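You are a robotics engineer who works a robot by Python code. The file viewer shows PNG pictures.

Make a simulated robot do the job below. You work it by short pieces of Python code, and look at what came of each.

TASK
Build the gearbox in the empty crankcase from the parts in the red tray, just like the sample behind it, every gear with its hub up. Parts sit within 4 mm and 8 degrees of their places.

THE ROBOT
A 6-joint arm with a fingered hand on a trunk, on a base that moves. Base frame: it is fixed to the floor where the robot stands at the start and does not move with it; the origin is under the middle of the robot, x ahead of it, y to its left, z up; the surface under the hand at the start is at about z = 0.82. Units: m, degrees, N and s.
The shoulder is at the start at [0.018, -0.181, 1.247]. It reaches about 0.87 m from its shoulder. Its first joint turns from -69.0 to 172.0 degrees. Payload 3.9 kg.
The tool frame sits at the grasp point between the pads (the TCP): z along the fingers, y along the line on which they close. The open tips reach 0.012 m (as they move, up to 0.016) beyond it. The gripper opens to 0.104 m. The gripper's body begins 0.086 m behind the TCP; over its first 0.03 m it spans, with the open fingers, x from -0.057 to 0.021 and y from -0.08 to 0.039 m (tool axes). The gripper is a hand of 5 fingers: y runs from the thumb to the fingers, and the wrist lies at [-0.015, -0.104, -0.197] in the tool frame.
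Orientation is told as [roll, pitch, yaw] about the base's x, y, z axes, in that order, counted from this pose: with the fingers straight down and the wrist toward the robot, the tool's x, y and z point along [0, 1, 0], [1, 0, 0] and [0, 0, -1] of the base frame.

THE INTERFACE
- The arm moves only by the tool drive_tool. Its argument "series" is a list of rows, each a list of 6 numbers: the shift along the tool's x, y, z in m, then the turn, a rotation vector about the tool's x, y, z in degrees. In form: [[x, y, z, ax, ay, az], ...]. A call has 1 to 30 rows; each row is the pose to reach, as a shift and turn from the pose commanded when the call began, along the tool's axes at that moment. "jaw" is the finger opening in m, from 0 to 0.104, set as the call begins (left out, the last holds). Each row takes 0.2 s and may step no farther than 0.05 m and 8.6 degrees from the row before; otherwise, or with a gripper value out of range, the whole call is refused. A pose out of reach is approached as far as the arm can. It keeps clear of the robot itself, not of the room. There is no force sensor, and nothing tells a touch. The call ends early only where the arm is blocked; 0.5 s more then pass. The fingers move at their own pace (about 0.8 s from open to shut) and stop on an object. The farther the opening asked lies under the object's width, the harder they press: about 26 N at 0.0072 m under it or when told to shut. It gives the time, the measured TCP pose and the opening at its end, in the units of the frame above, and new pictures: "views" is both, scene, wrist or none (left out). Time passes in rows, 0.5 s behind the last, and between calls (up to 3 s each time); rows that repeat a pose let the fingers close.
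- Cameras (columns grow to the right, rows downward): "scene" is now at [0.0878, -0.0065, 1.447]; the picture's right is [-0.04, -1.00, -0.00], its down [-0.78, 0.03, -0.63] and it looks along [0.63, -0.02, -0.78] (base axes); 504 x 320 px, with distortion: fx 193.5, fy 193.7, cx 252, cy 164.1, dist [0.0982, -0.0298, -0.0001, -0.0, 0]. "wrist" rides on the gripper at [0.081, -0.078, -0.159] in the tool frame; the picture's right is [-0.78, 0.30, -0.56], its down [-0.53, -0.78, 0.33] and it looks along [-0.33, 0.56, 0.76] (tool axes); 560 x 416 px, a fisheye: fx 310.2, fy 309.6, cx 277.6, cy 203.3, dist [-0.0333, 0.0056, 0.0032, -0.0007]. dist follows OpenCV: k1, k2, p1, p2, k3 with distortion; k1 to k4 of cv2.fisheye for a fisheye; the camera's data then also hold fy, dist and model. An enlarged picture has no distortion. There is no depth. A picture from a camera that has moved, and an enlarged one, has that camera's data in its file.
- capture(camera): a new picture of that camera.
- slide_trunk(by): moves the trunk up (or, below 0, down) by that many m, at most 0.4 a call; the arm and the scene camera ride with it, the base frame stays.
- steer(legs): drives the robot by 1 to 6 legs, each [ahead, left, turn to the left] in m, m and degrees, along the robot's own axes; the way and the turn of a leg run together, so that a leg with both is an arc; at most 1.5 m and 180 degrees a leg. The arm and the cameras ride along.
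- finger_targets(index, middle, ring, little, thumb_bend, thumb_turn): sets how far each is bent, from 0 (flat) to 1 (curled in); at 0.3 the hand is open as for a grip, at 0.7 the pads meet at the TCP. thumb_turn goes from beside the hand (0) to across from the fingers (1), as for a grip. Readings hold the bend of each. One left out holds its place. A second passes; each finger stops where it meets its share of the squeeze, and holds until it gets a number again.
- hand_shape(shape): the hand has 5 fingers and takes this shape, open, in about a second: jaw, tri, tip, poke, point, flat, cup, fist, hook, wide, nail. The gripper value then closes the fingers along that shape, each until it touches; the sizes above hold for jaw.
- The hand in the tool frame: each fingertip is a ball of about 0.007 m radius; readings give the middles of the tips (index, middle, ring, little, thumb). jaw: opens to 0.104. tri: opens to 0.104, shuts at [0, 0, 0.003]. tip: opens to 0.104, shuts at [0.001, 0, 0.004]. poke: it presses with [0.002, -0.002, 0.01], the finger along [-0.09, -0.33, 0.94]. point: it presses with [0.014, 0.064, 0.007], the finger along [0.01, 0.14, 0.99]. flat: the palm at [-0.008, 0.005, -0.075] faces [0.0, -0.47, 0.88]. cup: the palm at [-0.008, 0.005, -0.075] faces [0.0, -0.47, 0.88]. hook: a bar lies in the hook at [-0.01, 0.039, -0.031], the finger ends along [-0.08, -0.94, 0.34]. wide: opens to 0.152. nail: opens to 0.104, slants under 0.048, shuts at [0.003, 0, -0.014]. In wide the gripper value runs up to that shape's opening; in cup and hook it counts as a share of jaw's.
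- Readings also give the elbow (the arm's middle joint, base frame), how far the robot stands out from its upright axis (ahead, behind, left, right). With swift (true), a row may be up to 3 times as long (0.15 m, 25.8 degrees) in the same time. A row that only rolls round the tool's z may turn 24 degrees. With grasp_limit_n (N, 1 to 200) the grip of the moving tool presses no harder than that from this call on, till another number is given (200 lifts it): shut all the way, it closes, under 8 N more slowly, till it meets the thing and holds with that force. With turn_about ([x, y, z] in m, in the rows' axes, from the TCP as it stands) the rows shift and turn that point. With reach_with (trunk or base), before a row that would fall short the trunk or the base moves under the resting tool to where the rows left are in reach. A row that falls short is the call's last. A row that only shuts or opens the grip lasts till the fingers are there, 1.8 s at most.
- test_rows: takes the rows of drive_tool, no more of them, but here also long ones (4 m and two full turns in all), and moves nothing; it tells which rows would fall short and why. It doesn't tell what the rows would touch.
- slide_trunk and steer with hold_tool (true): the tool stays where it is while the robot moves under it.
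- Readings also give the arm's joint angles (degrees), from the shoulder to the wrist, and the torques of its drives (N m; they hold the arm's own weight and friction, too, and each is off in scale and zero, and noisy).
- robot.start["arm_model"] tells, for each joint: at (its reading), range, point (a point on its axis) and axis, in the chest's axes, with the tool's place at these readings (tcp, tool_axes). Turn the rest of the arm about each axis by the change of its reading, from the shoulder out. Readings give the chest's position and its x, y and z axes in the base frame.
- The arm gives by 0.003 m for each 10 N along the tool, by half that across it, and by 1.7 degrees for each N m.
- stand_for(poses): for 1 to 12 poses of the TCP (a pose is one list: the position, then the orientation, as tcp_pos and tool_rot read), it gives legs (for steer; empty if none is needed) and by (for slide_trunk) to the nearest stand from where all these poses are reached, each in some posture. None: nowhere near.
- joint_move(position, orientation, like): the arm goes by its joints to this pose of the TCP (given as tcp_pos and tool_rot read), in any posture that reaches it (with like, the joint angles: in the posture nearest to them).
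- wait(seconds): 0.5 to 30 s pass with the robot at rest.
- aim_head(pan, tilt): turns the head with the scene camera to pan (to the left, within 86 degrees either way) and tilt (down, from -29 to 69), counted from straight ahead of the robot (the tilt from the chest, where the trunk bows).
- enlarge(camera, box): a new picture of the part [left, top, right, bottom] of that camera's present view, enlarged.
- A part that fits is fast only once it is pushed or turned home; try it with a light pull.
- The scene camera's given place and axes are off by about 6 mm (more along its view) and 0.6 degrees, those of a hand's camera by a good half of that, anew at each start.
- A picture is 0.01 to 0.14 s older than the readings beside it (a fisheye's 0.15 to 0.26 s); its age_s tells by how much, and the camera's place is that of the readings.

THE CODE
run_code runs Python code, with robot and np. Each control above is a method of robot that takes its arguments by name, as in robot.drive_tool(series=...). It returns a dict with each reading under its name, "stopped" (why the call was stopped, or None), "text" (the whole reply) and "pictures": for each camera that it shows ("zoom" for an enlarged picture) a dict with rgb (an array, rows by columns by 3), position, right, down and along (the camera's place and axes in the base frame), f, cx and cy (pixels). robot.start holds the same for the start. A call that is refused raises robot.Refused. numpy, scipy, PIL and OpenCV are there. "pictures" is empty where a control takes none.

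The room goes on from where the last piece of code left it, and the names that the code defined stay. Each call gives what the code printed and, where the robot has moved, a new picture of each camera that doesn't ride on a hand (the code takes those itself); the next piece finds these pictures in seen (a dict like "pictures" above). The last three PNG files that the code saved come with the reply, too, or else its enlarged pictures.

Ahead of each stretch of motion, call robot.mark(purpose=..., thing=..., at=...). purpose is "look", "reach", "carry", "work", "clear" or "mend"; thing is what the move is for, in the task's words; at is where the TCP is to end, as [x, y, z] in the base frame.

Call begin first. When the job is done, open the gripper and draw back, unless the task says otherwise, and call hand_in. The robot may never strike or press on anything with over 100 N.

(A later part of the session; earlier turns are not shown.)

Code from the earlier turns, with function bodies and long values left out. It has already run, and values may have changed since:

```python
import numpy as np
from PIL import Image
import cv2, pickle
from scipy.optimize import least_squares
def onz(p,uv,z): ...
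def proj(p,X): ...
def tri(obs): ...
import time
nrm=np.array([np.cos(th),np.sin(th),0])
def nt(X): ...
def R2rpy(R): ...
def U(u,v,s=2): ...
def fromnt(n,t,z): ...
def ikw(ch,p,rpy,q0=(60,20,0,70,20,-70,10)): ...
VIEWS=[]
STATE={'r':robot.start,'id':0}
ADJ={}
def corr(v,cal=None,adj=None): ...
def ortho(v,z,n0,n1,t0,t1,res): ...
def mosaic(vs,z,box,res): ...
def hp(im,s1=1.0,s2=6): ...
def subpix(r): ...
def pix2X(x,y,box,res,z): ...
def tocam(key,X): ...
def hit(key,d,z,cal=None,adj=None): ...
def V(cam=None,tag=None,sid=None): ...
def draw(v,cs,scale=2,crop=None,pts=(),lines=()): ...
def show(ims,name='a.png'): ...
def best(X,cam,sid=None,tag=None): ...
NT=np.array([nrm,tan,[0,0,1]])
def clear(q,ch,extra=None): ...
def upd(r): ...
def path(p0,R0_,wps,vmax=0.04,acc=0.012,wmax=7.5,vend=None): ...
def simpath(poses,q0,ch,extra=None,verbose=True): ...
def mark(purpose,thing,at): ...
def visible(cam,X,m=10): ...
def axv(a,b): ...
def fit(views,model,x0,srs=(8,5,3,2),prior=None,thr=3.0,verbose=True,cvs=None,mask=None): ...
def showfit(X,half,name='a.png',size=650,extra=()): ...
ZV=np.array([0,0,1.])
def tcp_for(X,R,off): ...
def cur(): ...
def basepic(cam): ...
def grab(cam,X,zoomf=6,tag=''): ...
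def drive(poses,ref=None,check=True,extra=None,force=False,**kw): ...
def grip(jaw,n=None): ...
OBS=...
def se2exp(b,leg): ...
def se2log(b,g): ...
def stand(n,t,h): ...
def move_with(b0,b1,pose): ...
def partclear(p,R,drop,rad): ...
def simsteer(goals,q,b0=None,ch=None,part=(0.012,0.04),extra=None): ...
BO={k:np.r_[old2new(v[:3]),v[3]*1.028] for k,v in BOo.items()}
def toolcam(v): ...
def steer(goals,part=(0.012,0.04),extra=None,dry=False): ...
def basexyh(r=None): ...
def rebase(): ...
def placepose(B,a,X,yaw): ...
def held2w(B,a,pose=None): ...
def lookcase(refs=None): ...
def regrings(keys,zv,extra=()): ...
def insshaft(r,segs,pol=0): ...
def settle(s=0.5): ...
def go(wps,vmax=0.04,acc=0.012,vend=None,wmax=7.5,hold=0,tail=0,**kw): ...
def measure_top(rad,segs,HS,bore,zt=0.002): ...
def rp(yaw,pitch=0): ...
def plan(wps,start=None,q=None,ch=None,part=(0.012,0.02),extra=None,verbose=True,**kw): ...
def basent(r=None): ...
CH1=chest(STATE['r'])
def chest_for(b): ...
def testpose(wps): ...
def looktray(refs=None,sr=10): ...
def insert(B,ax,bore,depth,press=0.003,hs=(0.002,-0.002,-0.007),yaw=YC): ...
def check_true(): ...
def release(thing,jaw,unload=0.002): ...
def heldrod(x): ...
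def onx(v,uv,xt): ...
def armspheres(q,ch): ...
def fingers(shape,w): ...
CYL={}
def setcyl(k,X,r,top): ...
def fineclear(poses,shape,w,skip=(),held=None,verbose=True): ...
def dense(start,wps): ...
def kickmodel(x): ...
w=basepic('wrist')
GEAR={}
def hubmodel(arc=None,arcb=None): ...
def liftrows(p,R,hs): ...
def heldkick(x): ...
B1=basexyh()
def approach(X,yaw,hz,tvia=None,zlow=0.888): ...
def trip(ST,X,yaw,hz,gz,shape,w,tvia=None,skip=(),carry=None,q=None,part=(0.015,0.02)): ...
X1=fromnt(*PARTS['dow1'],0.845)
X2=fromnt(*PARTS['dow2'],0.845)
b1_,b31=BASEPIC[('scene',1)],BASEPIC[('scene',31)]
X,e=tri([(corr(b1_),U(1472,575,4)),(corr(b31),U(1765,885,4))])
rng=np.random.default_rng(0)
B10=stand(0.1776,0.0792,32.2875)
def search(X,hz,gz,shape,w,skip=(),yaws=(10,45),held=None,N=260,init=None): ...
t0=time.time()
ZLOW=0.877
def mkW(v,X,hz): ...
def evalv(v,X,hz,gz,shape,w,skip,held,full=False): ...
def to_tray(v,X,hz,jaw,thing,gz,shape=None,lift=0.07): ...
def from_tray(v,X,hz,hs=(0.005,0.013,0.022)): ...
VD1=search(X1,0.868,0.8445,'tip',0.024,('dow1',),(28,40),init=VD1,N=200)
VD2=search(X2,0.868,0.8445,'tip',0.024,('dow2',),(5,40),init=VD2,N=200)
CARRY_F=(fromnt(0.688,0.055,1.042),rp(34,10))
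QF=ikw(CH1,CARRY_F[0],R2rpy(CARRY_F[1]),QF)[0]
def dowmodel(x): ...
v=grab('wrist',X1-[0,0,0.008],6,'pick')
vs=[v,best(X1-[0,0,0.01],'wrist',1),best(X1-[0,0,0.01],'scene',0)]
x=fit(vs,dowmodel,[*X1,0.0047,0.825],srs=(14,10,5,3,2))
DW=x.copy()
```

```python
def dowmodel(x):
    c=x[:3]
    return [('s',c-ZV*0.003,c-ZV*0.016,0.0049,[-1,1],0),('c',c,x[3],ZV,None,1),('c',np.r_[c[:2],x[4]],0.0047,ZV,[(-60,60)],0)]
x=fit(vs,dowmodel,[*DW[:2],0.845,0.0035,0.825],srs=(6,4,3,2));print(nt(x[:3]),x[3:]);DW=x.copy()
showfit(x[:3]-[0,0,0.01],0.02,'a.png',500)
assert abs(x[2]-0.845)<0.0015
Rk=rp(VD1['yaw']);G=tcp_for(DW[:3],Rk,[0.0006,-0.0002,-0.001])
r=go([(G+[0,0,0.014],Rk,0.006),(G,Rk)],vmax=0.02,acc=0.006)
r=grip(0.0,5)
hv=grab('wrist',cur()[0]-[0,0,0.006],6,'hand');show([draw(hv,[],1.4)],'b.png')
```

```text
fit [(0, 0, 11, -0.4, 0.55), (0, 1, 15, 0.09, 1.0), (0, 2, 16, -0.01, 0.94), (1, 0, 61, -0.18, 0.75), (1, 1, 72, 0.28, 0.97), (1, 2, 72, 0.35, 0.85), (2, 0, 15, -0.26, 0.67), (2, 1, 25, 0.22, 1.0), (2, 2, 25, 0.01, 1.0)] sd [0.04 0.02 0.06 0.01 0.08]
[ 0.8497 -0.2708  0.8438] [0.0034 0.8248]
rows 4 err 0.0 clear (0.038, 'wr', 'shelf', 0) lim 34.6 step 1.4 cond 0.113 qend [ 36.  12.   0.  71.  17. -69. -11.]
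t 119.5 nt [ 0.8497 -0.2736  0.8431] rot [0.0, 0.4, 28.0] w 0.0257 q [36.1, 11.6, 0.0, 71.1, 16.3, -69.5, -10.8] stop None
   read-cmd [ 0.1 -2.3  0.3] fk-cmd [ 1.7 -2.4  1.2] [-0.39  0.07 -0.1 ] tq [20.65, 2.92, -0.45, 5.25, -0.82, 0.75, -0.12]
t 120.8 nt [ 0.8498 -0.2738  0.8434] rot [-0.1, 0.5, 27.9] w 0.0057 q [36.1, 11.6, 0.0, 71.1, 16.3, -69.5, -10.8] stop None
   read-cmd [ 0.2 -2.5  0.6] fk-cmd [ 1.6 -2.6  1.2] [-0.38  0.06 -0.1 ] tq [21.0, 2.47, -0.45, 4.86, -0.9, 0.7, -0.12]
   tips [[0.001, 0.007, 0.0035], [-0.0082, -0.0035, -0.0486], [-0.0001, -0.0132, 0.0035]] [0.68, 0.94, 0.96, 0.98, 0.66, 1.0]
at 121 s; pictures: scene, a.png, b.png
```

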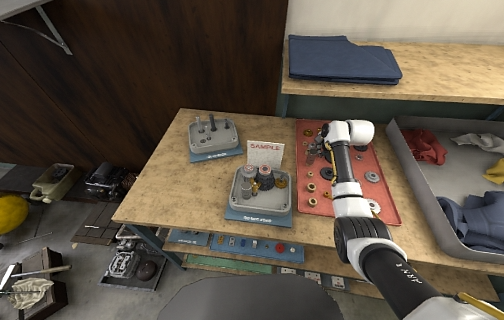

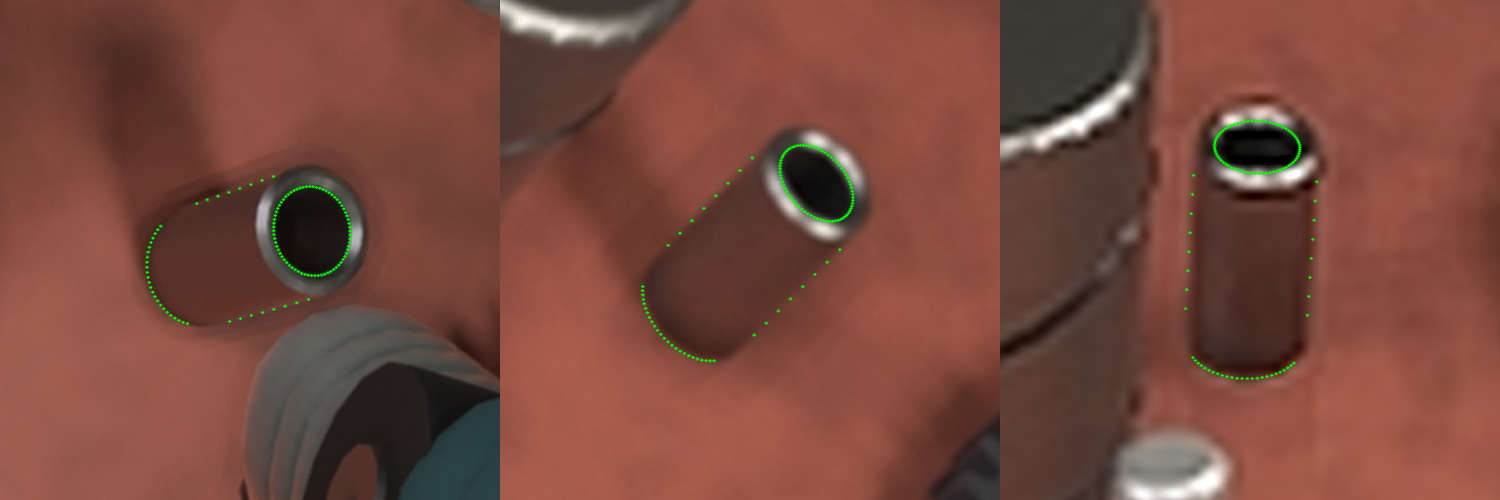

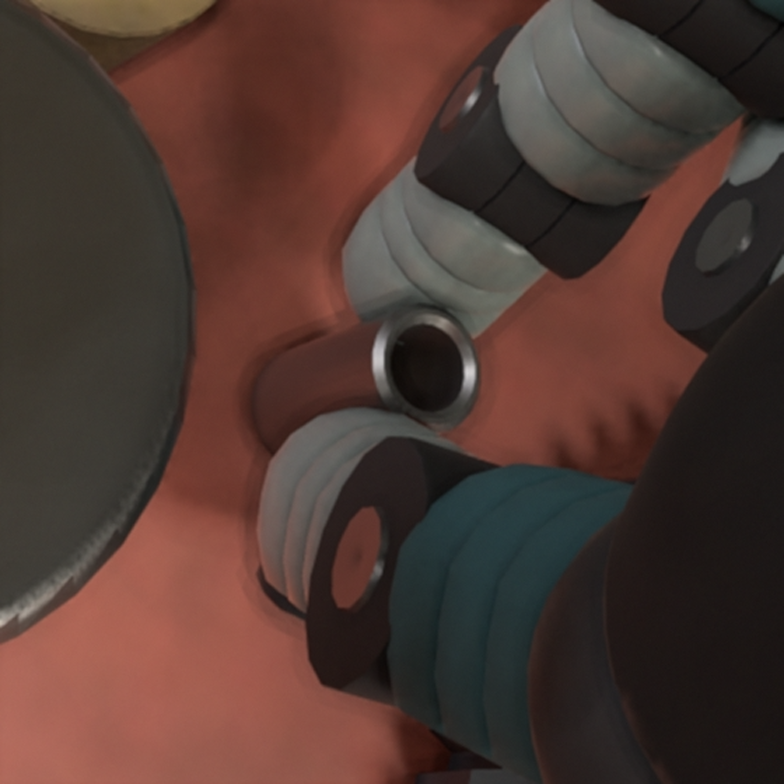

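```python
LW=0.0192
def helddow(x):
    c=x[:3];ax=axv(x[3],x[4])
    return [('s',c-ax*0.007,c-ax*0.017,0.0049,[1],0),('c',c,0.0034,ax,None,1),('c',c-ax*LW,0.0047,ax,[(-65,35)],0)]
x=fit([hv],helddow,[-0.002,0.002,0.0005,0,0],cvs=[toolcam(hv)],srs=(20,12,6,3,2),thr=1.5,prior=lambda x:[(x[2]-0.0005)/0.0002]);print(x[:3],np.degrees(x[3:5]));HS=x.copy()
showfit(x[:3]-[0,0,0.008],0.02,'a.png',size=600)
mark('carry','dowel',BO['w2'][:3]+[0,0,0.011])
r=from_tray(VD1,X1,0.868);print(np.array(r['fingertips'])[[0,4]].tolist())
hv=grab('wrist',cur()[0]-[0,0,0.006],6,'hand')
x=fit([hv],helddow,HS,cvs=[toolcam(hv)],srs=(20,12,6,3,2),thr=1.5,prior=lambda x:[(x[2]-0.0005)/0.0002]);print(x[:3],np.degrees(x[3:5]));HS=x.copy()
showfit(x[:3]-[0,0,0.008],0.02,'b.png',size=600)
```

```text
fit [(0, 0, 3, -0.31, 0.33), (1, 0, 72, 0.11, 0.82), (2, 0, 15, -0.74, 0.47)] sd [0.05 0.05 0.1  2.18 2.69]
[-0.0015  0.001   0.0005] [ 0.0105 -3.7091]
rows 13 err 0.0 clear (0.038, 'wr', 'shelf', 2) lim 6.2 step 9.6 cond 0.069 qend [  26.   -6.    0.  132.   -5. -109.   -5.]
t 124.5 nt [ 0.6732 -0.203   1.0421] rot [0.0, -9.8, 23.1] w 0.0029 q [25.9, -6.3, 0.0, 132.3, -4.9, -109.5, -5.3] stop None
   read-cmd [-2.1 -2.3  0.1] fk-cmd [-1.  -1.2  1.5] [-0.18  0.12  0.06] tq [15.43, -0.72, -0.38, 2.53, -0.53, 0.91, -0.12]
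[[0.0007, 0.0074, 0.0048], [0.0012, -0.0107, 0.0034]]
   fit [(0, 0, 6, 0.08, 1.0), (1, 0, 69, 0.27, 0.97), (2, 0, 21, 0.1, 0.95)] sd [0.04 0.05 0.09 1.81 1.43]
[-0.0006  0.0011  0.0004] [ 3.1083 -0.3193]
at 125 s; pictures: scene, a.png, b.png
```

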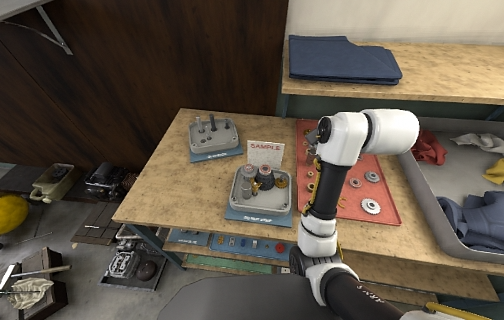

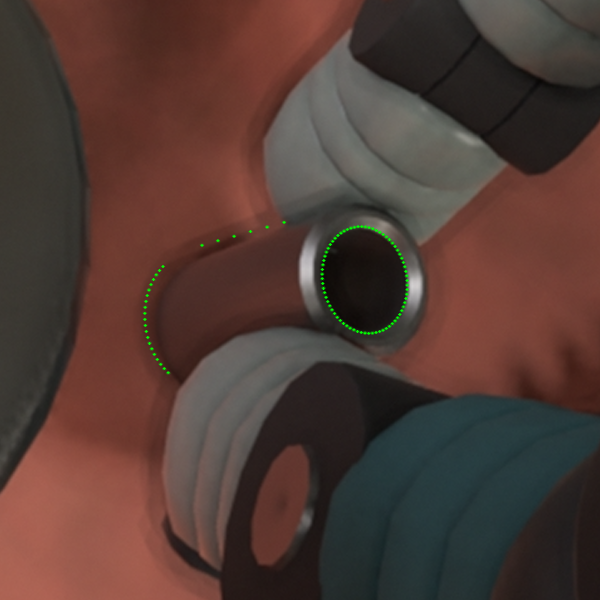

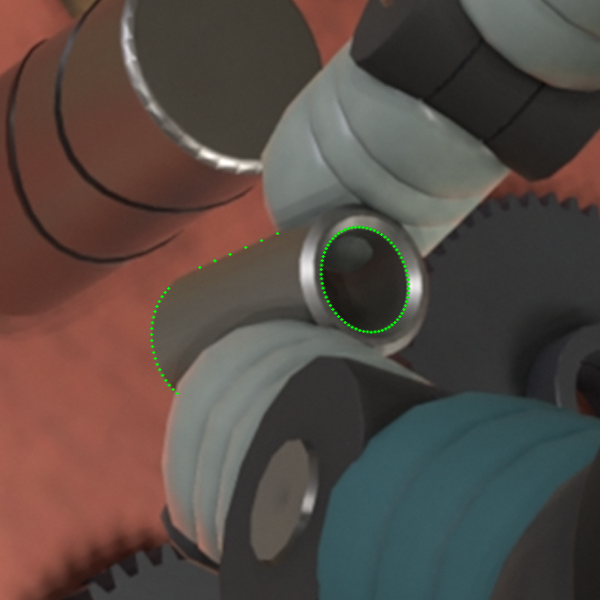

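```python
CYL.pop('dow1')
ax=axv(HS[3],HS[4]);B=HS[:3]-ax*LW
for k in('w2','w1'):
  for st_ in[(0.178,0.08,32.3),(0.15,0.08,32.3),(0.15,0.14,32.3)]:
    for y in(32.7,45):
        ST=stand(*st_);st=move_with(B10,ST,CARRY_F);ch=move_with(B10,ST,CH1)
        p1,R1=placepose(B,ax,BO[k][:3]+[0,0,0.008],y)
        print(k,st_,y);W=[(p1+[0,0,0.08],R1,0.05),(p1,R1,0.002),(p1-[0,0,0.016],R1)]
        plan(W,start=st,q=QF,ch=ch);fineclear(dense(st,W),'tip',0.024)
```

```text
w2 (0.178, 0.08, 32.3) 32.7
rows 9 err 0.0 clear (0.012, 'fore', 'stack', 8) part (0.032, 'card', 1) lim 7.8 step 10.5 cond 0.074 q [ 34.   1.   0.  82.   1. -74.  -1.]
   fine {}
w2 (0.178, 0.08, 32.3) 45
rows 9 err 0.0 clear (0.012, 'fore', 'stack', 8) part (0.032, 'card', 1) lim 7.7 step 10.8 cond 0.073 q [ 35.   5.   0.  81.  13. -76. -13.]
   fine {}
w2 (0.15, 0.08, 32.3) 32.7
rows 10 err 0.0 clear (0.024, 'fore', 'stack', 9) part (0.033, 'card', 4) lim 7.8 step 10.7 cond 0.073 q [ 39.   2.   0.  73.   3. -71.  -1.]
   fine {}
w2 (0.15, 0.08, 32.3) 45
rows 10 err 0.0 clear (0.027, 'fore', 'stack', 9) part (0.033, 'card', 4) lim 7.6 step 11.2 cond 0.073 q [ 40.   6.   0.  73.  14. -72. -14.]
   fine {}
w2 (0.15, 0.14, 32.3) 32.7
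rows 10 err 0.0 clear (0.019, 'fore', 'stack', 9) part (0.073, 'card', 7) lim 7.6 step 9.9 cond 0.072 q [ 36.  10.   0.  78.  11. -72.  -3.]
   fine {}
w2 (0.15, 0.14, 32.3) 45
rows 10 err 0.0 clear (0.024, 'fore', 'stack', 9) part (0.074, 'card', 6) lim 7.5 step 10.6 cond 0.072 q [ 37.  13.   0.  77.  22. -74. -15.]
   fine {}
w1 (0.178, 0.08, 32.3) 32.7
rows 10 err 0.0 clear (0.048, 'hand', 'case', 9) part (0.041, 'card', 0) lim 0.8 step 9.8 cond 0.075 q [ 35. -21.   0.  76. -22. -70.   5.]
   fine {}
w1 (0.178, 0.08, 32.3) 45
rows 10 err 0.0 clear (0.048, 'hand', 'case', 9) part (0.041, 'card', 0) lim 4.0 step 9.5 cond 0.074 q [ 35. -18.   0.  78. -10. -72.  -9.]
   fine {}
w1 (0.15, 0.08, 32.3) 32.7
rows 11 err 0.0 clear (0.048, 'hand', 'case', 10) part (0.052, 'card', 0) lim 3.8 step 9.9 cond 0.074 q [ 39. -18.   0.  69. -19. -67.   6.]
   fine {}
w1 (0.15, 0.08, 32.3) 45
rows 11 err 0.0 clear (0.048, 'hand', 'case', 10) part (0.052, 'card', 0) lim 6.8 step 9.7 cond 0.074 q [ 40. -15.   0.  70.  -8. -69.  -8.]
   fine {}
w1 (0.15, 0.14, 32.3) 32.7
rows 10 err 0.0 clear (0.048, 'hand', 'case', 9) part (0.101, 'card', 0) lim 7.8 step 9.3 cond 0.074 q [ 35. -12.   0.  79. -13. -72.   2.]
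   fine {}
w1 (0.15, 0.14, 32.3) 45
rows 10 err 0.0 clear (0.048, 'hand', 'case', 9) part (0.101, 'card', 0) lim 7.6 step 9.2 cond 0.074 q [ 36.  -9.   0.  80.  -1. -74. -11.]
   fine {}
at 125 s; pictures: none, as the robot has not moved
```

```python
def carrypose(): return move_with(B10,basexyh(),CARRY_F)
def to_tray(v,X,hz,jaw,thing,gz,shape=None,lift=0.07):
    p,R=cur()
    r=go([(p+[0,0,lift],R,0.05),carrypose()],acc=0.01,**({} if shape else dict(jaw=jaw)))
    mark('reach',thing,np.r_[X[:2],gz])
    r=steer([stand(v['n'],v['t'],v['h'])]);assert not r['stopped']
    if shape: upd(robot.hand_shape(shape=shape))
    r=go(mkW(v,X,hz),vend=0.008,jaw=jaw);assert not r['stopped']
    settle()
def from_tray(v,X,hz,hs=(0.005,0.013,0.022)):
    p,R=cur();L_=liftrows(p,R,hs);W=mkW(v,X,hz)[:-1][::-1]
    return drive(L_+path(*L_[-1],W+[carrypose()],acc=0.012))
def dowel_over(k,y):
    global HS,B,ax
    hv=grab('wrist',cur()[0]-[0,0,0.006],6,'hand')
    x=fit([hv],helddow,HS,cvs=[toolcam(hv)],srs=(10,6,3,2),thr=1.5,prior=lambda x:[(x[2]-HZ)/0.0002]);print(x[:3],np.degrees(x[3:5]));HS=x.copy()
    ax=axv(x[3],x[4]);B=x[:3]-ax*LW;Bw,aw=held2w(B,ax);print('bottom-hole',(Bw-BO[k][:3])*1000,'tilt',np.degrees(aw[:2]))
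    return hv,Bw
HZ=0.0005;YW=40
r=steer([stand(0.14,0.08,32.3)])
p1,R1=placepose(B,ax,BO['w2'][:3]+[0,0,0.009],YW)
r=go([(p1+[0,0,0.08],R1,0.05),(p1,R1)],acc=0.01,vend=0.006);r=settle()
lookcase()
hv,Bw=dowel_over('w2',YW)
showfit(HS[:3]-[0,0,0.012],0.025,'a.png',size=700)
show([draw(hv,[(BO['w2'][:3],0.005),(BO['w2'][:3],0.011),(Bw,0.0049)],1.5)],'b.png')
```

```text
legs [[0.005, 0.165, 10.929]] clear (0.059, 'hand', 'shelf') part (0.025, 'card') nmax 0.18 tcp end [0.6468 0.0544 1.0445]
t 126.6 nt [0.6491 0.0493 1.0417] rot [0.0, -9.7, 33.7] w 0.0029 q [25.9, -6.1, 0.0, 132.3, -4.8, -109.5, -5.2] stop None
   base 0.1397 0.0799 31.988273149104273 miss [-0.3 -0.2 -0.3] read-cmd [ 0.1 -2.4 -0.3] fk-cmd [-0.2 -2.   0.5] [  0.     -10.      33.6368]
rows 12 err 0.0 clear (0.037, 'fore', 'stack', 11) lim 7.2 step 10.4 cond 0.072 qend [ 43.   4.   0.  71.  10. -73.  -9.]
t 129.7 nt [0.8457 0.0833 0.9076] rot [-0.4, -2.9, 40.0] w 0.0029 q [42.2, 4.1, 0.0, 72.8, 9.1, -73.6, -9.1] stop None
   read-cmd [-0.4 -2.1 -0.1] fk-cmd [-1.2 -1.4  1.3] [-0.29 -0.12 -0.08] tq [22.83, 0.81, -0.45, 5.05, -0.91, 0.66, -0.07]
('wrist', 79) ('scene', 0) 44 [3.6168 3.0108]
('wrist', 79) ('wrist', 8) 85 [3.2463 2.7251]
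('wrist', 79) [-1.06  2.78 -1.5 ] [-0.073  0.125 -0.089] med 0.074
   rebase [-2.17 -2.66 -0.33] [-0.14 -0.09 -0.02]
   fit [(0, 0, 5, -0.34, 1.0), (1, 0, 57, 0.33, 0.91), (2, 0, 20, 0.09, 0.95)] sd [0.05 0.05 0.1  1.98 1.65]
[-0.0005  0.0008  0.0004] [ 3.41   -0.2694]
bottom-hole [-1.9279 -2.8764  8.7178] tilt [0.1064 0.3719]
at 130 s; pictures: scene, a.png, b.png
```

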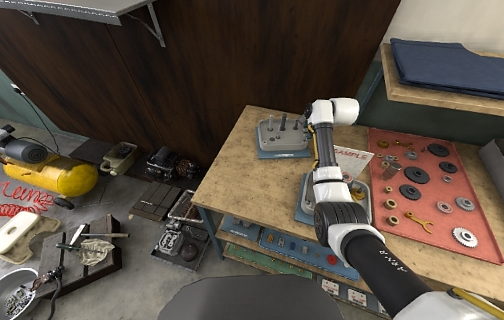

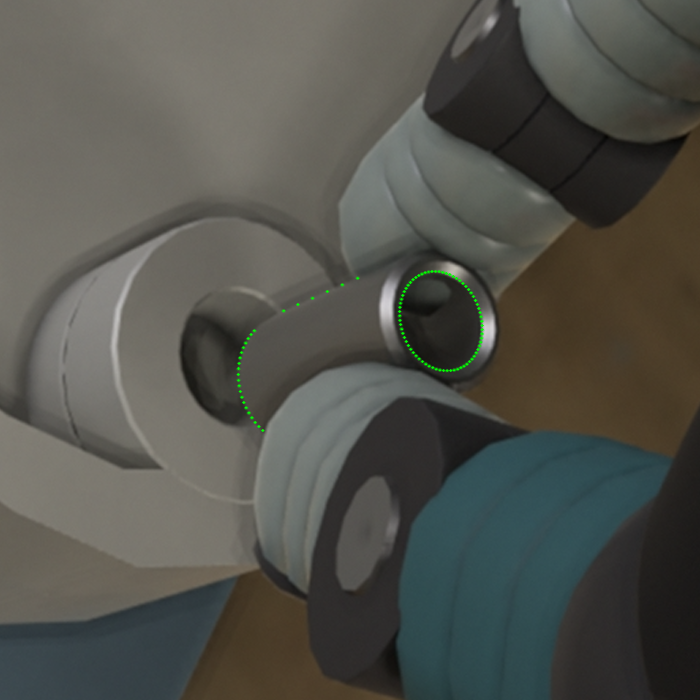

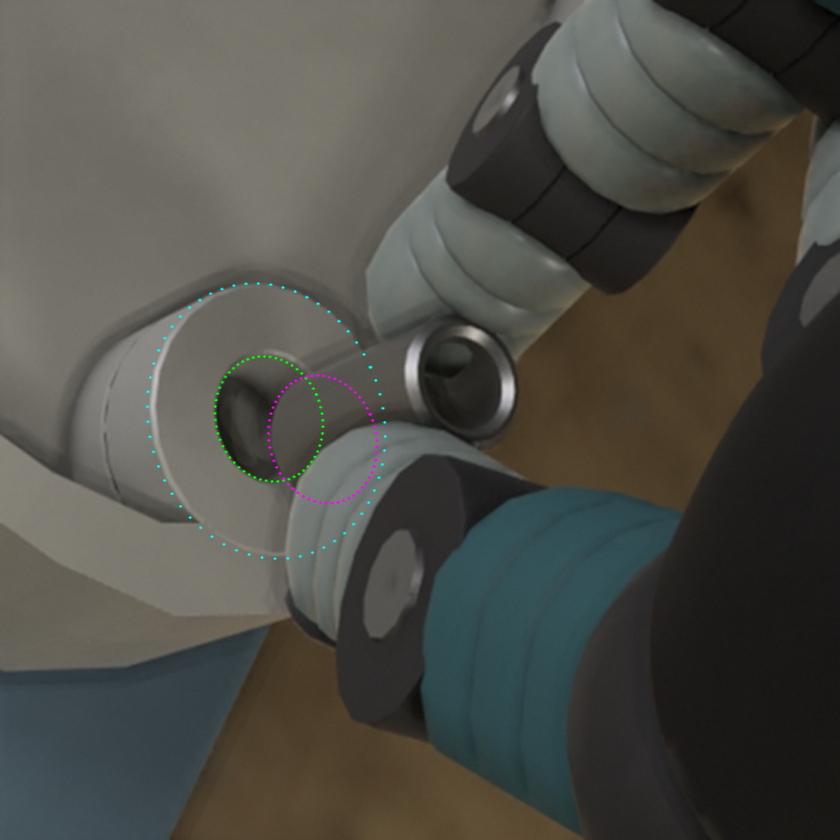

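```python
def holefit(hv,k):
    x=fit([hv],lambda x:[('c',np.r_[x[:2],BO[k][2]],x[2],ZV,[(-80,70)],1),('c',np.r_[x[:2],BO[k][2]],x[3],ZV,[(-60,60)],0)],[*BO[k][:2],0.005,0.0107],srs=(5,3,2),prior=lambda x:[(x[2]-0.00502)/0.00005,(x[3]-0.0108)/0.0002]);print('   hole shift',(x[:2]-BO[k][:2])*1000,x[2:]);return np.r_[x[:2],BO[k][2]]
H=holefit(hv,'w2')
r=drive([placepose(B,ax,H+[0,0,h],YW) for h in(0.005,0.002)]);r=settle()
lookcase();hv,Bw=dowel_over('w2',YW);H=holefit(hv,'w2');print((Bw-H)*1000)
show([draw(hv,[(H,0.005),(H,0.0108),(Bw,0.0049)],1.5)],'b.png')
```

```text
fit [(0, 0, 28, -0.05, 0.93), (1, 0, 17, 0.12, 0.76)] sd [0.03 0.02 0.02 0.03]
   hole shift [ 0.0319 -0.0591] [0.005  0.0107]
rows 2 err 0.0 clear (0.034, 'j7', 'card', 1) lim 27.3 step 1.7 cond 0.118 qend [ 42.   4.   0.  71.  10. -71.  -9.]
t 131.2 nt [0.8465 0.0845 0.8992] rot [-0.1, -3.0, 40.0] w 0.0029 q [42.1, 4.1, 0.0, 71.6, 9.6, -72.2, -9.2] stop None
   read-cmd [ 0.4 -0.8 -1.5] fk-cmd [0.  0.7 1.2] [-0.05  0.23 -0.01] tq [23.0, 0.56, -0.36, 4.99, -0.99, 0.68, -0.14]
('wrist', 81) ('scene', 0) 33 [0.8314 1.0073]
('wrist', 81) ('wrist', 8) 75 [0.6461 1.1671]
('wrist', 81) [ 0.59  0.79 -0.38] [-0.088 -0.18   0.023] med 0.06
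   rebase [-0.56 -1.01 -0.09] [-0.   0.2  0. ]
   fit [(0, 0, 5, -0.39, 1.0), (1, 0, 53, 0.36, 0.89), (2, 0, 19, 0.04, 1.0)] sd [0.05 0.06 0.1  2.02 1.72]
[-0.0005  0.0008  0.0004] [ 3.4141 -0.2272]
bottom-hole [-0.6161 -1.0847  1.9327] tilt [0.1777 0.0388]
   fit [(0, 0, 26, -0.21, 0.73), (1, 0, 20, 0.18, 0.95)] sd [0.03 0.03 0.02 0.03]
   hole shift [0.161  0.0505] [0.0051 0.0104]
[-0.7771 -1.1352  1.9327]
at 132 s; pictures: scene, b.png
```

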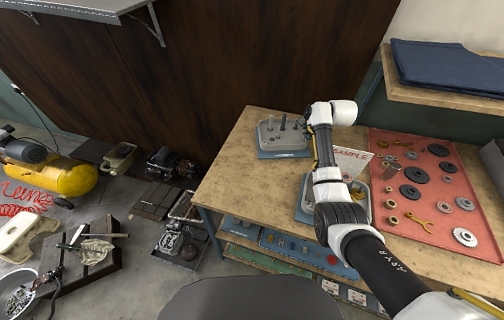

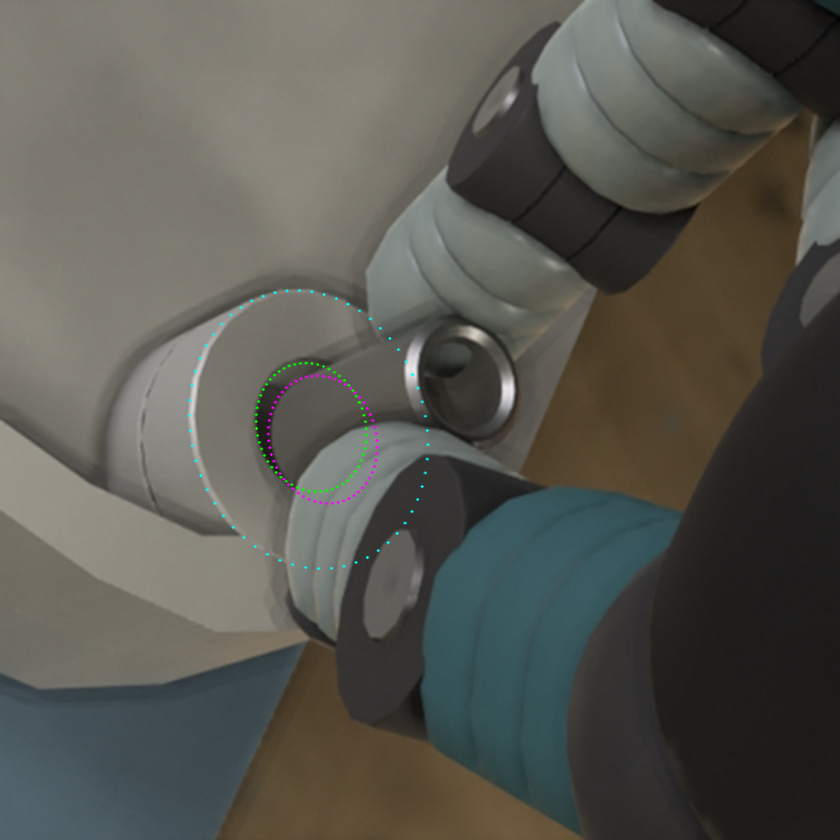

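```python
r=drive([placepose(B,ax,H+[0,0,h],YW) for h in(0.0012,0.0,-0.002,-0.005,-0.008)]);r=settle();print(r['joint torques'])
pt,Rt=check_true()
hv=grab('wrist',cur()[0]-[0,0,0.006],6,'hand')
x=fit([hv],lambda x:[('c',x[:3],0.0034,ZV,None,1)],HS[:3],cvs=[toolcam(hv)],srs=(14,8,4,2),prior=lambda x:[(x[2]-HZ)/0.0002]);print(x)
Tw,_=held2w(x[:3],ax,(pt,Rt));print('top-hole if no slip',(Tw-H)*1000)
show([draw(hv,[(H,0.005),(H,0.0108),(H+[0,0,0.011],0.0034)],1.5)],'b.png')
```

```text
rows 5 err 0.0 clear (0.029, 'j7', 'card', 4) lim 27.3 step 1.0 cond 0.116 qend [ 42.   4.   0.  70.  10. -70. -10.]
t 132.9 nt [0.8478 0.0852 0.8936] rot [-0.1, -3.1, 40.0] w 0.004 q [42.1, 4.1, 0.0, 70.2, 9.6, -70.7, -9.5] stop None
   read-cmd [ 1.4 -0.   2.9] fk-cmd [1.9 1.  4.5] [-0.11  0.03 -0.01] tq [20.6, 0.22, -0.55, 4.12, -0.8, 0.61, -0.13]
[21.19, 0.65, -0.23, 3.88, -0.75, 0.5, -0.05]
('wrist', 83) ('scene', 0) 30 [-2.2833 -1.1843]
('wrist', 83) ('wrist', 8) 67 [ 1.3692 -1.5279]
('wrist', 83) [ 2.09 -0.95 -1.37] [-0.069 -0.138 -0.01 ] med 0.065
   true-cmd [ 0.36 -0.22  2.25]
   fit [(0, 0, 32, 0.02, 0.97)] sd [0.05 0.06 0.1 ]
[-0.0008  0.0006  0.0005]
top-hole if no slip [ 0.2564 -0.5664 13.4971]
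at 133 s; pictures: scene, b.png
```

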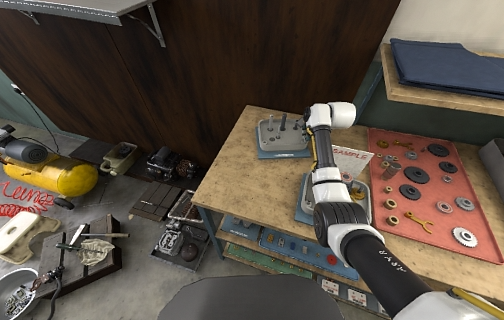

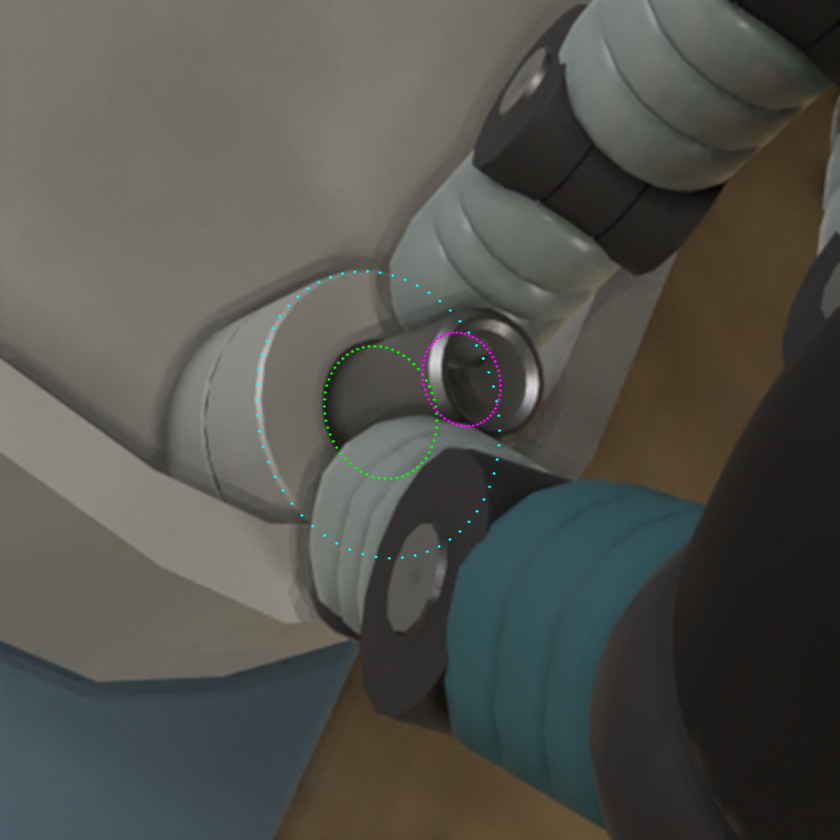

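```python
r=release('dowel',0.024,0.003);r=settle();print(r['joint torques'])
lookcase()
hv=grab('wrist',H+[0,0,0.006],6,'hand')
x=fit([hv],lambda x:[('c',x[:3],0.0034,ZV,None,1)],H+[0,0,0.012],srs=(20,14,8,4,2),prior=lambda x:(x[:2]-H[:2])/0.00005);print((x-H)*1000)
show([draw(hv,[(H,0.005),(H,0.0108),(x,0.0034)],1.5)],'b.png')
```

```text
t 134.7 nt [0.848  0.0848 0.895 ] rot [-0.1, -3.1, 40.0] w 0.0235 q [41.9, 4.0, 0.0, 70.7, 9.6, -71.2, -9.4] stop None
   read-cmd [ 1.7 -0.3  1.3] fk-cmd [0.6 0.9 0.5] [-0.13  0.29  0.05] tq [23.02, 1.0, -0.17, 5.12, -0.86, 0.65, -0.08]
[22.4, 0.75, -0.65, 4.83, -0.89, 0.69, -0.07]
('wrist', 85) ('scene', 0) 30 [0.0715 0.7188]
('wrist', 85) ('wrist', 8) 67 [0.4332 0.7465]
('wrist', 85) [ 0.65  0.29 -0.56] [-0.084 -0.169  0.005] med 0.057
   rebase [-0.49 -0.62  0.3 ] [-0.02  0.19  0.01]
   fit [(0, 0, 31, -0.26, 0.52)] sd [0.02 0.02 0.05]
[-0.0007  0.0011 11.1219]
at 135 s; pictures: scene, b.png
```

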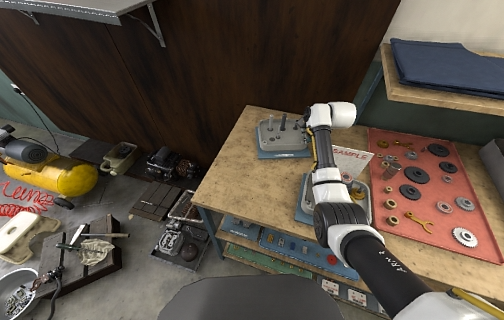

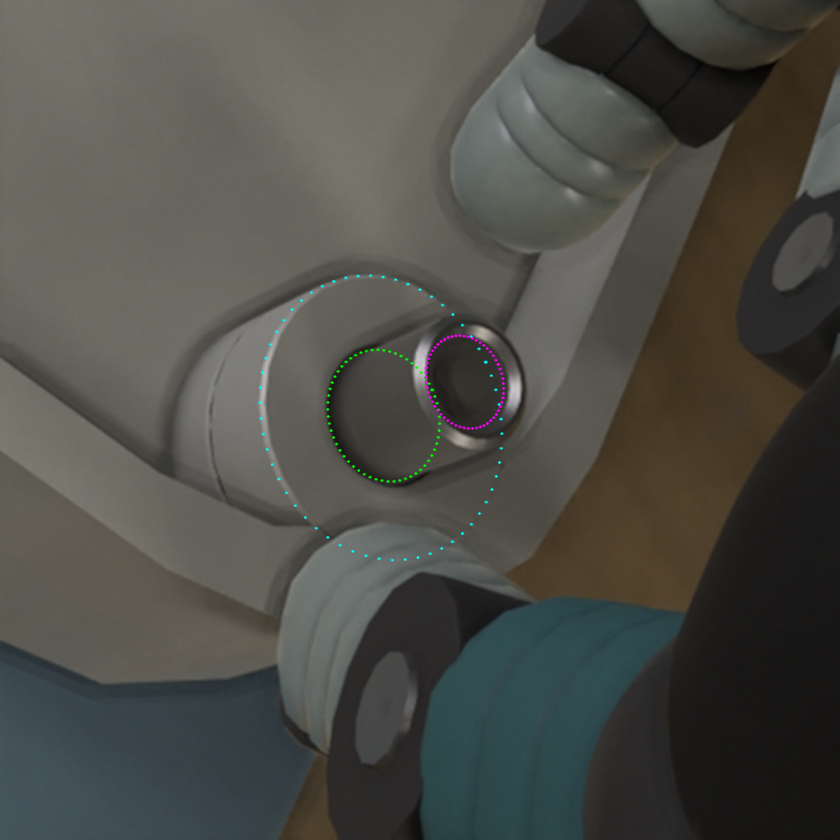

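```python
setcyl('cW2',BO['w2'],0.005,BO['w2'][2]+0.012)
simsteer([stand(VD2['n'],VD2['t'],VD2['h'])],QF,ch=move_with(B10,basexyh(),CH1))
to_tray(VD2,X2,0.868,0.024,'dowel',0.8445)
looktray((('scene',0),('wrist',73),('wrist',60)))
v=grab('wrist',X2-[0,0,0.008],6,'pick')
vs=[v,best(X2-[0,0,0.01],'wrist',0),best(X2-[0,0,0.01],'scene',0)]
x=fit(vs,dowmodel,[*X2[:2],0.8438,0.0034,0.8248],srs=(20,14,8,4,3,2),prior=lambda x:[(x[2]-0.8438)/0.0001,(x[3]-0.0034)/0.00003,(x[4]-0.8248)/0.0001]);print(nt(x[:3]),x[3:]);DW=x.copy()
showfit(x[:3]-[0,0,0.01],0.02,'a.png',500)
w=basepic('wrist');Image.fromarray(w['rgb']).resize((1120,832),Image.LANCZOS).save('w.png')
```

```text
legs [[-0.14, -0.344, 14.512]] clear (0.043, 'hand', 'shelf') part (0.022, 'card') nmax 0.18 tcp end [ 0.6807 -0.1872  1.042 ]
rows 10 err 0.0 clear (0.035, 'fore', 'stack', 0) lim 6.3 step 11.3 cond 0.069 qend [  26.   -6.    0.  132.   -5. -109.   -5.]
t 137.7 nt [0.6519 0.0521 1.0402] rot [-0.2, -10.2, 33.8] w 0.0226 q [26.0, -6.7, 0.0, 131.4, -5.2, -108.3, -5.7] stop None
   read-cmd [ 0.6 -0.1 -1.8] fk-cmd [ 2.3  0.7 -1. ] [-0.11 -0.31  0.18] tq [15.54, -0.47, -0.56, 2.43, -0.33, 0.74, -0.08]
legs [[-0.139, -0.344, 14.512]] clear (0.043, 'hand', 'shelf') part (0.022, 'card') nmax 0.18 tcp end [ 0.6809 -0.1853  1.042 ]
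t 140.9 nt [ 0.6775 -0.1777  1.0407] rot [-0.2, -10.2, 48.6] w 0.0226 q [26.2, -7.0, 0.0, 131.3, -5.5, -108.3, -5.9] stop None
   base 0.1744 -0.2821 46.52924142308158 miss [-6.8  5.8  0. ] read-cmd [ 1.7  1.9 -1.3] fk-cmd [2.  2.1 0.5] [ -0.     -10.      48.2413]
rows 15 err 0.0 clear (0.02, 'wr', 'shelf', 8) lim 7.2 step 10.9 cond 0.056 qend [ 48.  29.   0.  43.  13. -57.  11.]
t 144.2 nt [ 0.9944 -0.3801  0.8678] rot [0.1, 0.0, 17.2] w 0.0226 q [48.6, 28.6, 0.0, 43.6, 12.7, -57.2, 10.7] stop None
   read-cmd [ 5.5 -0.3 -0.2] fk-cmd [ 5.3 -1.2  1.1] [ 0.08 -0.12  0.3 ] tq [21.01, 5.16, -0.52, 5.05, -1.31, 0.58, -0.08]
Traceback (most recent call last):
  File "code91", line 5, in <module>
    looktray((('scene',0),('wrist',73),('wrist',60)))
    ~~~~~~~~^^^^^^^^^^^^^^^^^^^^^^^^^^^^^^^^^^^^^^^^^
  File "code59", line 9, in looktray
    sid=STATE['id'];survey(('wrist',));register(('wrist',sid),refs or (('scene',0),('wrist',0),('wrist',3)));rebase()
                                       ~~~~~~~~^^^^^^^^^^^^^^^^^^^^^^^^^^^^^^^^^^^^^^^^^^^^^^^^^^^^^^^^^^^^^
  File "code31", line 11, in register
    s=least_squares(res,ADJ.get(key,np.zeros(6)),x_scale=1e-3);ADJ[key]=s.x
  File "code31", line 9, in res
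    e=np.concatenate(out);e=e/np.sqrt(np.sqrt(1+e*e))
ValueError: need at least one array to concatenate
at 145 s; pictures: scene
```

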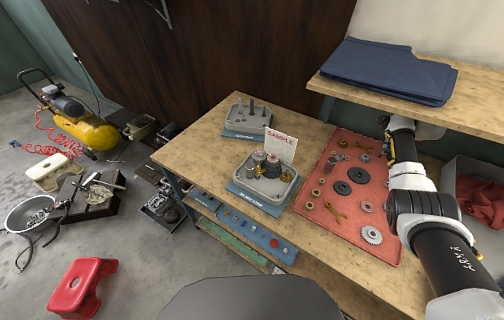

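```python
w=basepic('wrist');Image.fromarray(w['rgb']).resize((1120,832),Image.LANCZOS).save('w.png')
ZTR=0.8248;YBOX=(0.59,1.10,-0.50,-0.16)
def traysurvey():
    for n in (0.64,0.72,0.80,0.88,0.96,1.04):
        for t in (-0.23,-0.33,-0.43):
            X=fromnt(n,t,ZTR)
            if visible('wrist',X,25):
                u=proj(basepic('wrist'),X)
                if (u[0]<330 or u[1]<140) and np.linalg.norm(X-basepic('wrist')['position'])<0.36: grab('wrist',X,3,'traytex')
traysurvey()
sid=STATE['id']
A,MA,_=mosaic(V('wrist','traytex',sid),ZTR,YBOX,0.0007)
Bm,MB,_=mosaic(V('wrist','table',0)+V('wrist','tray',0),ZTR,YBOX,0.0007)
Cm,MC,_=mosaic(V('scene','tray',0),ZTR,YBOX,0.0007)
nz=lambda h:np.repeat(np.clip(128+h*3000,0,255).astype(np.uint8)[...,None],3,2)
show([A,nz(hp(A,1.5,8)),nz(hp(Bm,1.5,8)),nz(hp(Cm,1.5,8))])
```

```text
at 145 s; pictures: w.png, a.png
```

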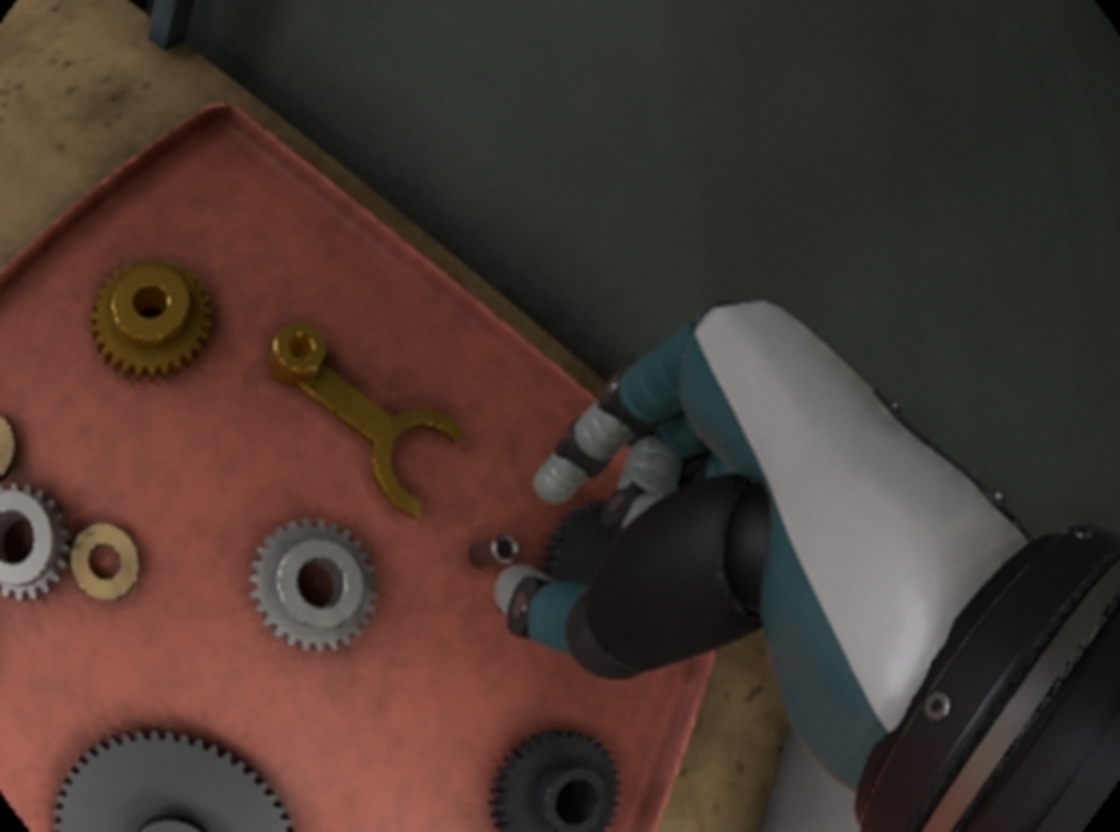

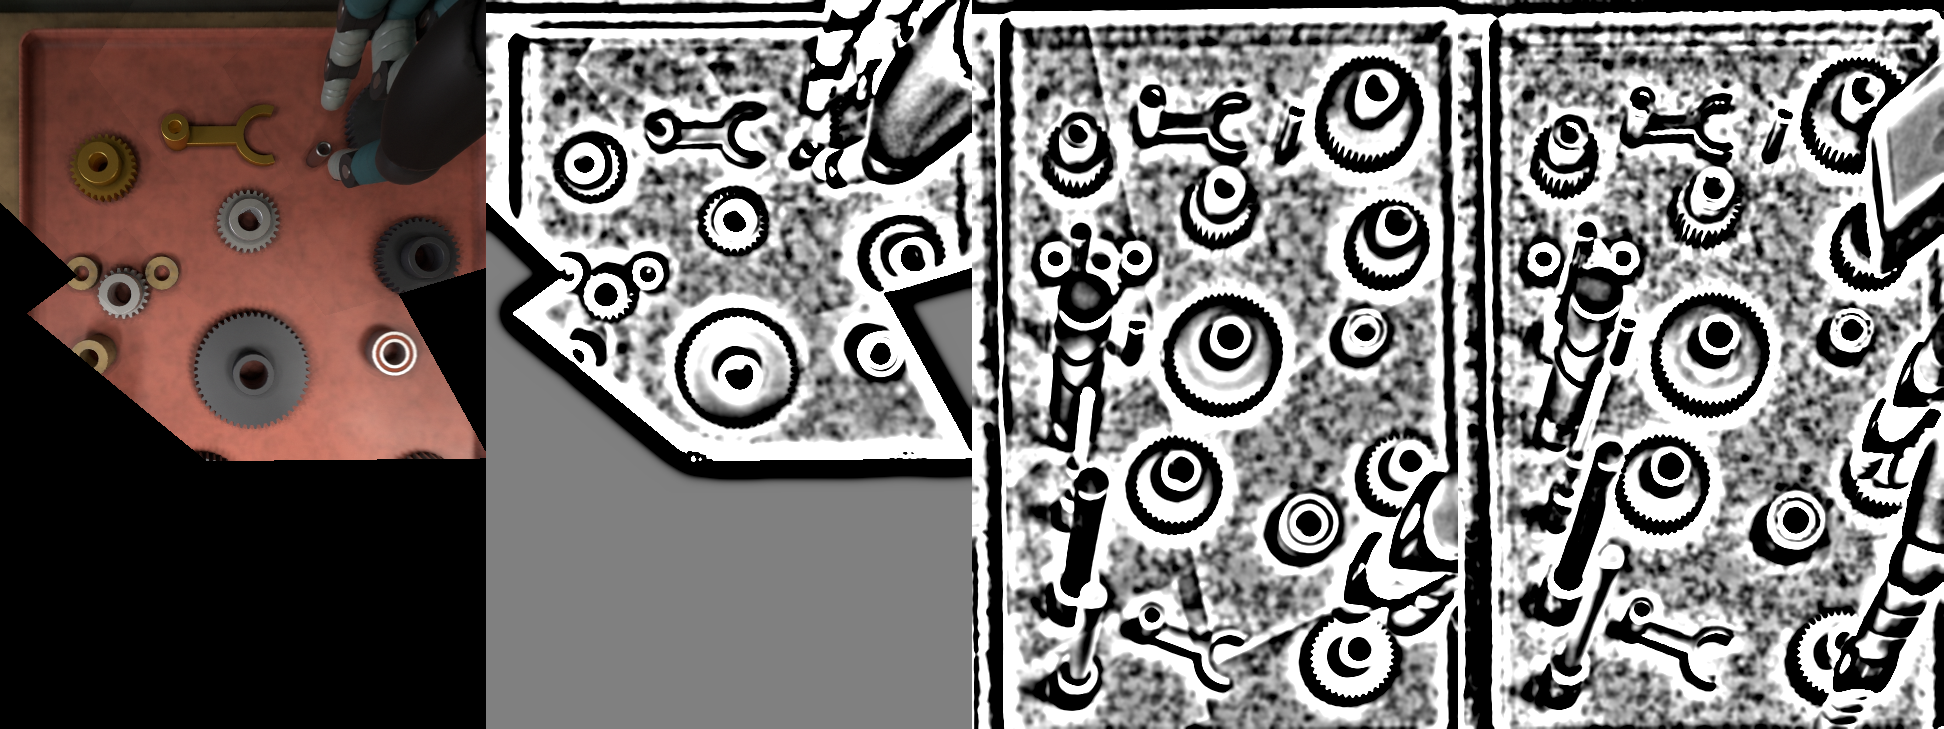

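```python
def redmask(im):
    h=cv2.cvtColor(cv2.GaussianBlur(im,(0,0),1.2),cv2.COLOR_RGB2HSV)
    return ((h[...,0]<=8)|(h[...,0]>=176))&(h[...,1]>95)&(h[...,1]<175)&(h[...,2]>45)
def hpm(im,m,s1=1.3,s2=6):
    g=np.log(im.astype(np.float32).mean(2)+5);m=m.astype(np.float32)
    f=lambda s_:cv2.GaussianBlur(g*m,(0,0),s_)/(cv2.GaussianBlur(m,(0,0),s_)+1e-4)
    return np.clip(f(s1)-f(s2),-0.04,0.04)*m
TRC={}
def traymaps(key):
    if key in TRC: return TRC[key]
    vs=[v for v in VIEWS if (v['cam'],v['sid'])==key and v['tag'] in(('traytex',) if key[1]>1 else ('tray',))]
    Hs=None
    for v in sorted(vs,key=lambda v:v['f']):
        im,m,X=ortho(corr(v),ZTR,*YBOX,0.0007);N=X@NT.T
        m=m&redmask(im)&(N[...,0]>0.61)&(N[...,0]<1.065)&(N[...,1]<-0.195)&(N[...,1]>-0.475)
        m=cv2.erode(m.astype(np.uint8),np.ones((9,9)))>0;h=hpm(im,m)
        if Hs is None: Hs=h*0;Ws=np.zeros_like(h)
        Hs+=h;Ws+=m
    return (Hs/np.maximum(Ws,1)).astype(np.float32),Ws>0
TPAIRS={}
def regtray(key,refs,sr=14,hw=20):
    a,ma=traymaps(key);D1=[];X2=[]
    for k2 in refs:
        TRC[k2]=traymaps(k2);b,mb=TRC[k2];out=[]
        for y in range(hw+sr,a.shape[0]-hw-sr,12):
            for x in range(hw+sr,a.shape[1]-hw-sr,12):
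                if ma[y-hw:y+hw+1,x-hw:x+hw+1].mean()<0.85 or mb[y-hw:y+hw+1,x-hw:x+hw+1].mean()<0.7: continue
                s_=subpix(cv2.matchTemplate(b[y-hw-sr:y+hw+sr+1,x-hw-sr:x+hw+sr+1],a[y-hw:y+hw+1,x-hw:x+hw+1],cv2.TM_CCOEFF_NORMED))
                if s_ is not None and s_[2]>0.55: out.append((x,y,x+s_[0]-sr,y+s_[1]-sr))
        M=np.array(out)
        if len(M)<5: print(k2,'few');continue
        d=M[:,2:]-M[:,:2];M=M[np.linalg.norm(d-np.median(d,0),axis=1)<4];print(k2,len(M),np.median(d,0)*0.7)
        D1.append(tocam(key,pix2X(M[:,0],M[:,1],YBOX,0.0007,ZTR)));X2.append(pix2X(M[:,2],M[:,3],YBOX,0.0007,ZTR))
    D1=np.vstack(D1);X2=np.vstack(X2)
    def res(a_):
        adj=dict(ADJ);adj[key]=a_;e=(hit(key,D1,ZTR,None,adj)-X2)[:,:2].ravel()/0.0005;e=e/np.sqrt(np.sqrt(1+e*e))
        return np.r_[e,a_[:3]/0.004,a_[3:]/np.radians(0.2)]
    s_=least_squares(res,ADJ.get(key,np.zeros(6)),x_scale=1e-3);ADJ[key]=s_.x
    print(key,(s_.x[:3]*1000).round(2),np.degrees(s_.x[3:]).round(3),'med',round(np.median(np.abs(s_.fun))*0.5,3))
SIDF=STATE['id']
regtray(('wrist',SIDF),[('scene',0),('wrist',0)]);rebase()
v=grab('wrist',X2-[0,0,0.008],6,'pick')
vs=[v,best(X2-[0,0,0.01],'wrist',0,'tray'),best(X2-[0,0,0.01],'scene',0)]
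x=fit(vs,dowmodel,[*X2[:2],0.8438,0.0034,0.8248],srs=(20,14,8,4,3,2),prior=lambda x:[(x[2]-0.8438)/0.0001,(x[3]-0.0034)/0.00003,(x[4]-0.8248)/0.0001]);print(nt(x[:3]),x[3:]);DW=x.copy()
showfit(x[:3]-[0,0,0.01],0.02,'a.png',500)
vv=grab('wrist',GEAR['D1'][:3],5,'tray');show([draw(vv,[(GEAR['D1'][:3],0.0134),(GEAR['D1'][:3],0.0092)],1.3)],'b.png')
```

```text
('scene', 0) 224 [-1.2228 -3.1971]
('wrist', 0) 226 [-1.1605 -3.6362]
('wrist', 89) [ 0.34 -2.58  1.23] [ 0.27  -0.06  -0.238] med 0.171
   rebase [3.07 2.12 0.25] [ 0.02 -0.1   0.35]
   fit [(0, 0, 14, -0.76, 0.57), (0, 1, 13, -0.16, 0.92), (0, 2, 15, -0.13, 1.0), (1, 0, 35, -0.06, 0.97), (1, 1, 67, 0.54, 0.66), (1, 2, 71, 0.23, 0.77), (2, 0, 25, -0.36, 0.68), (2, 1, 25, 0.69, 0.64), (2, 2, 25, 0.06, 1.0)] sd [0.02 0.02 0.03 0.01 0.04]
[ 0.9912 -0.3773  0.844 ] [0.0034 0.8248]
at 145 s; pictures: a.png, b.png
```

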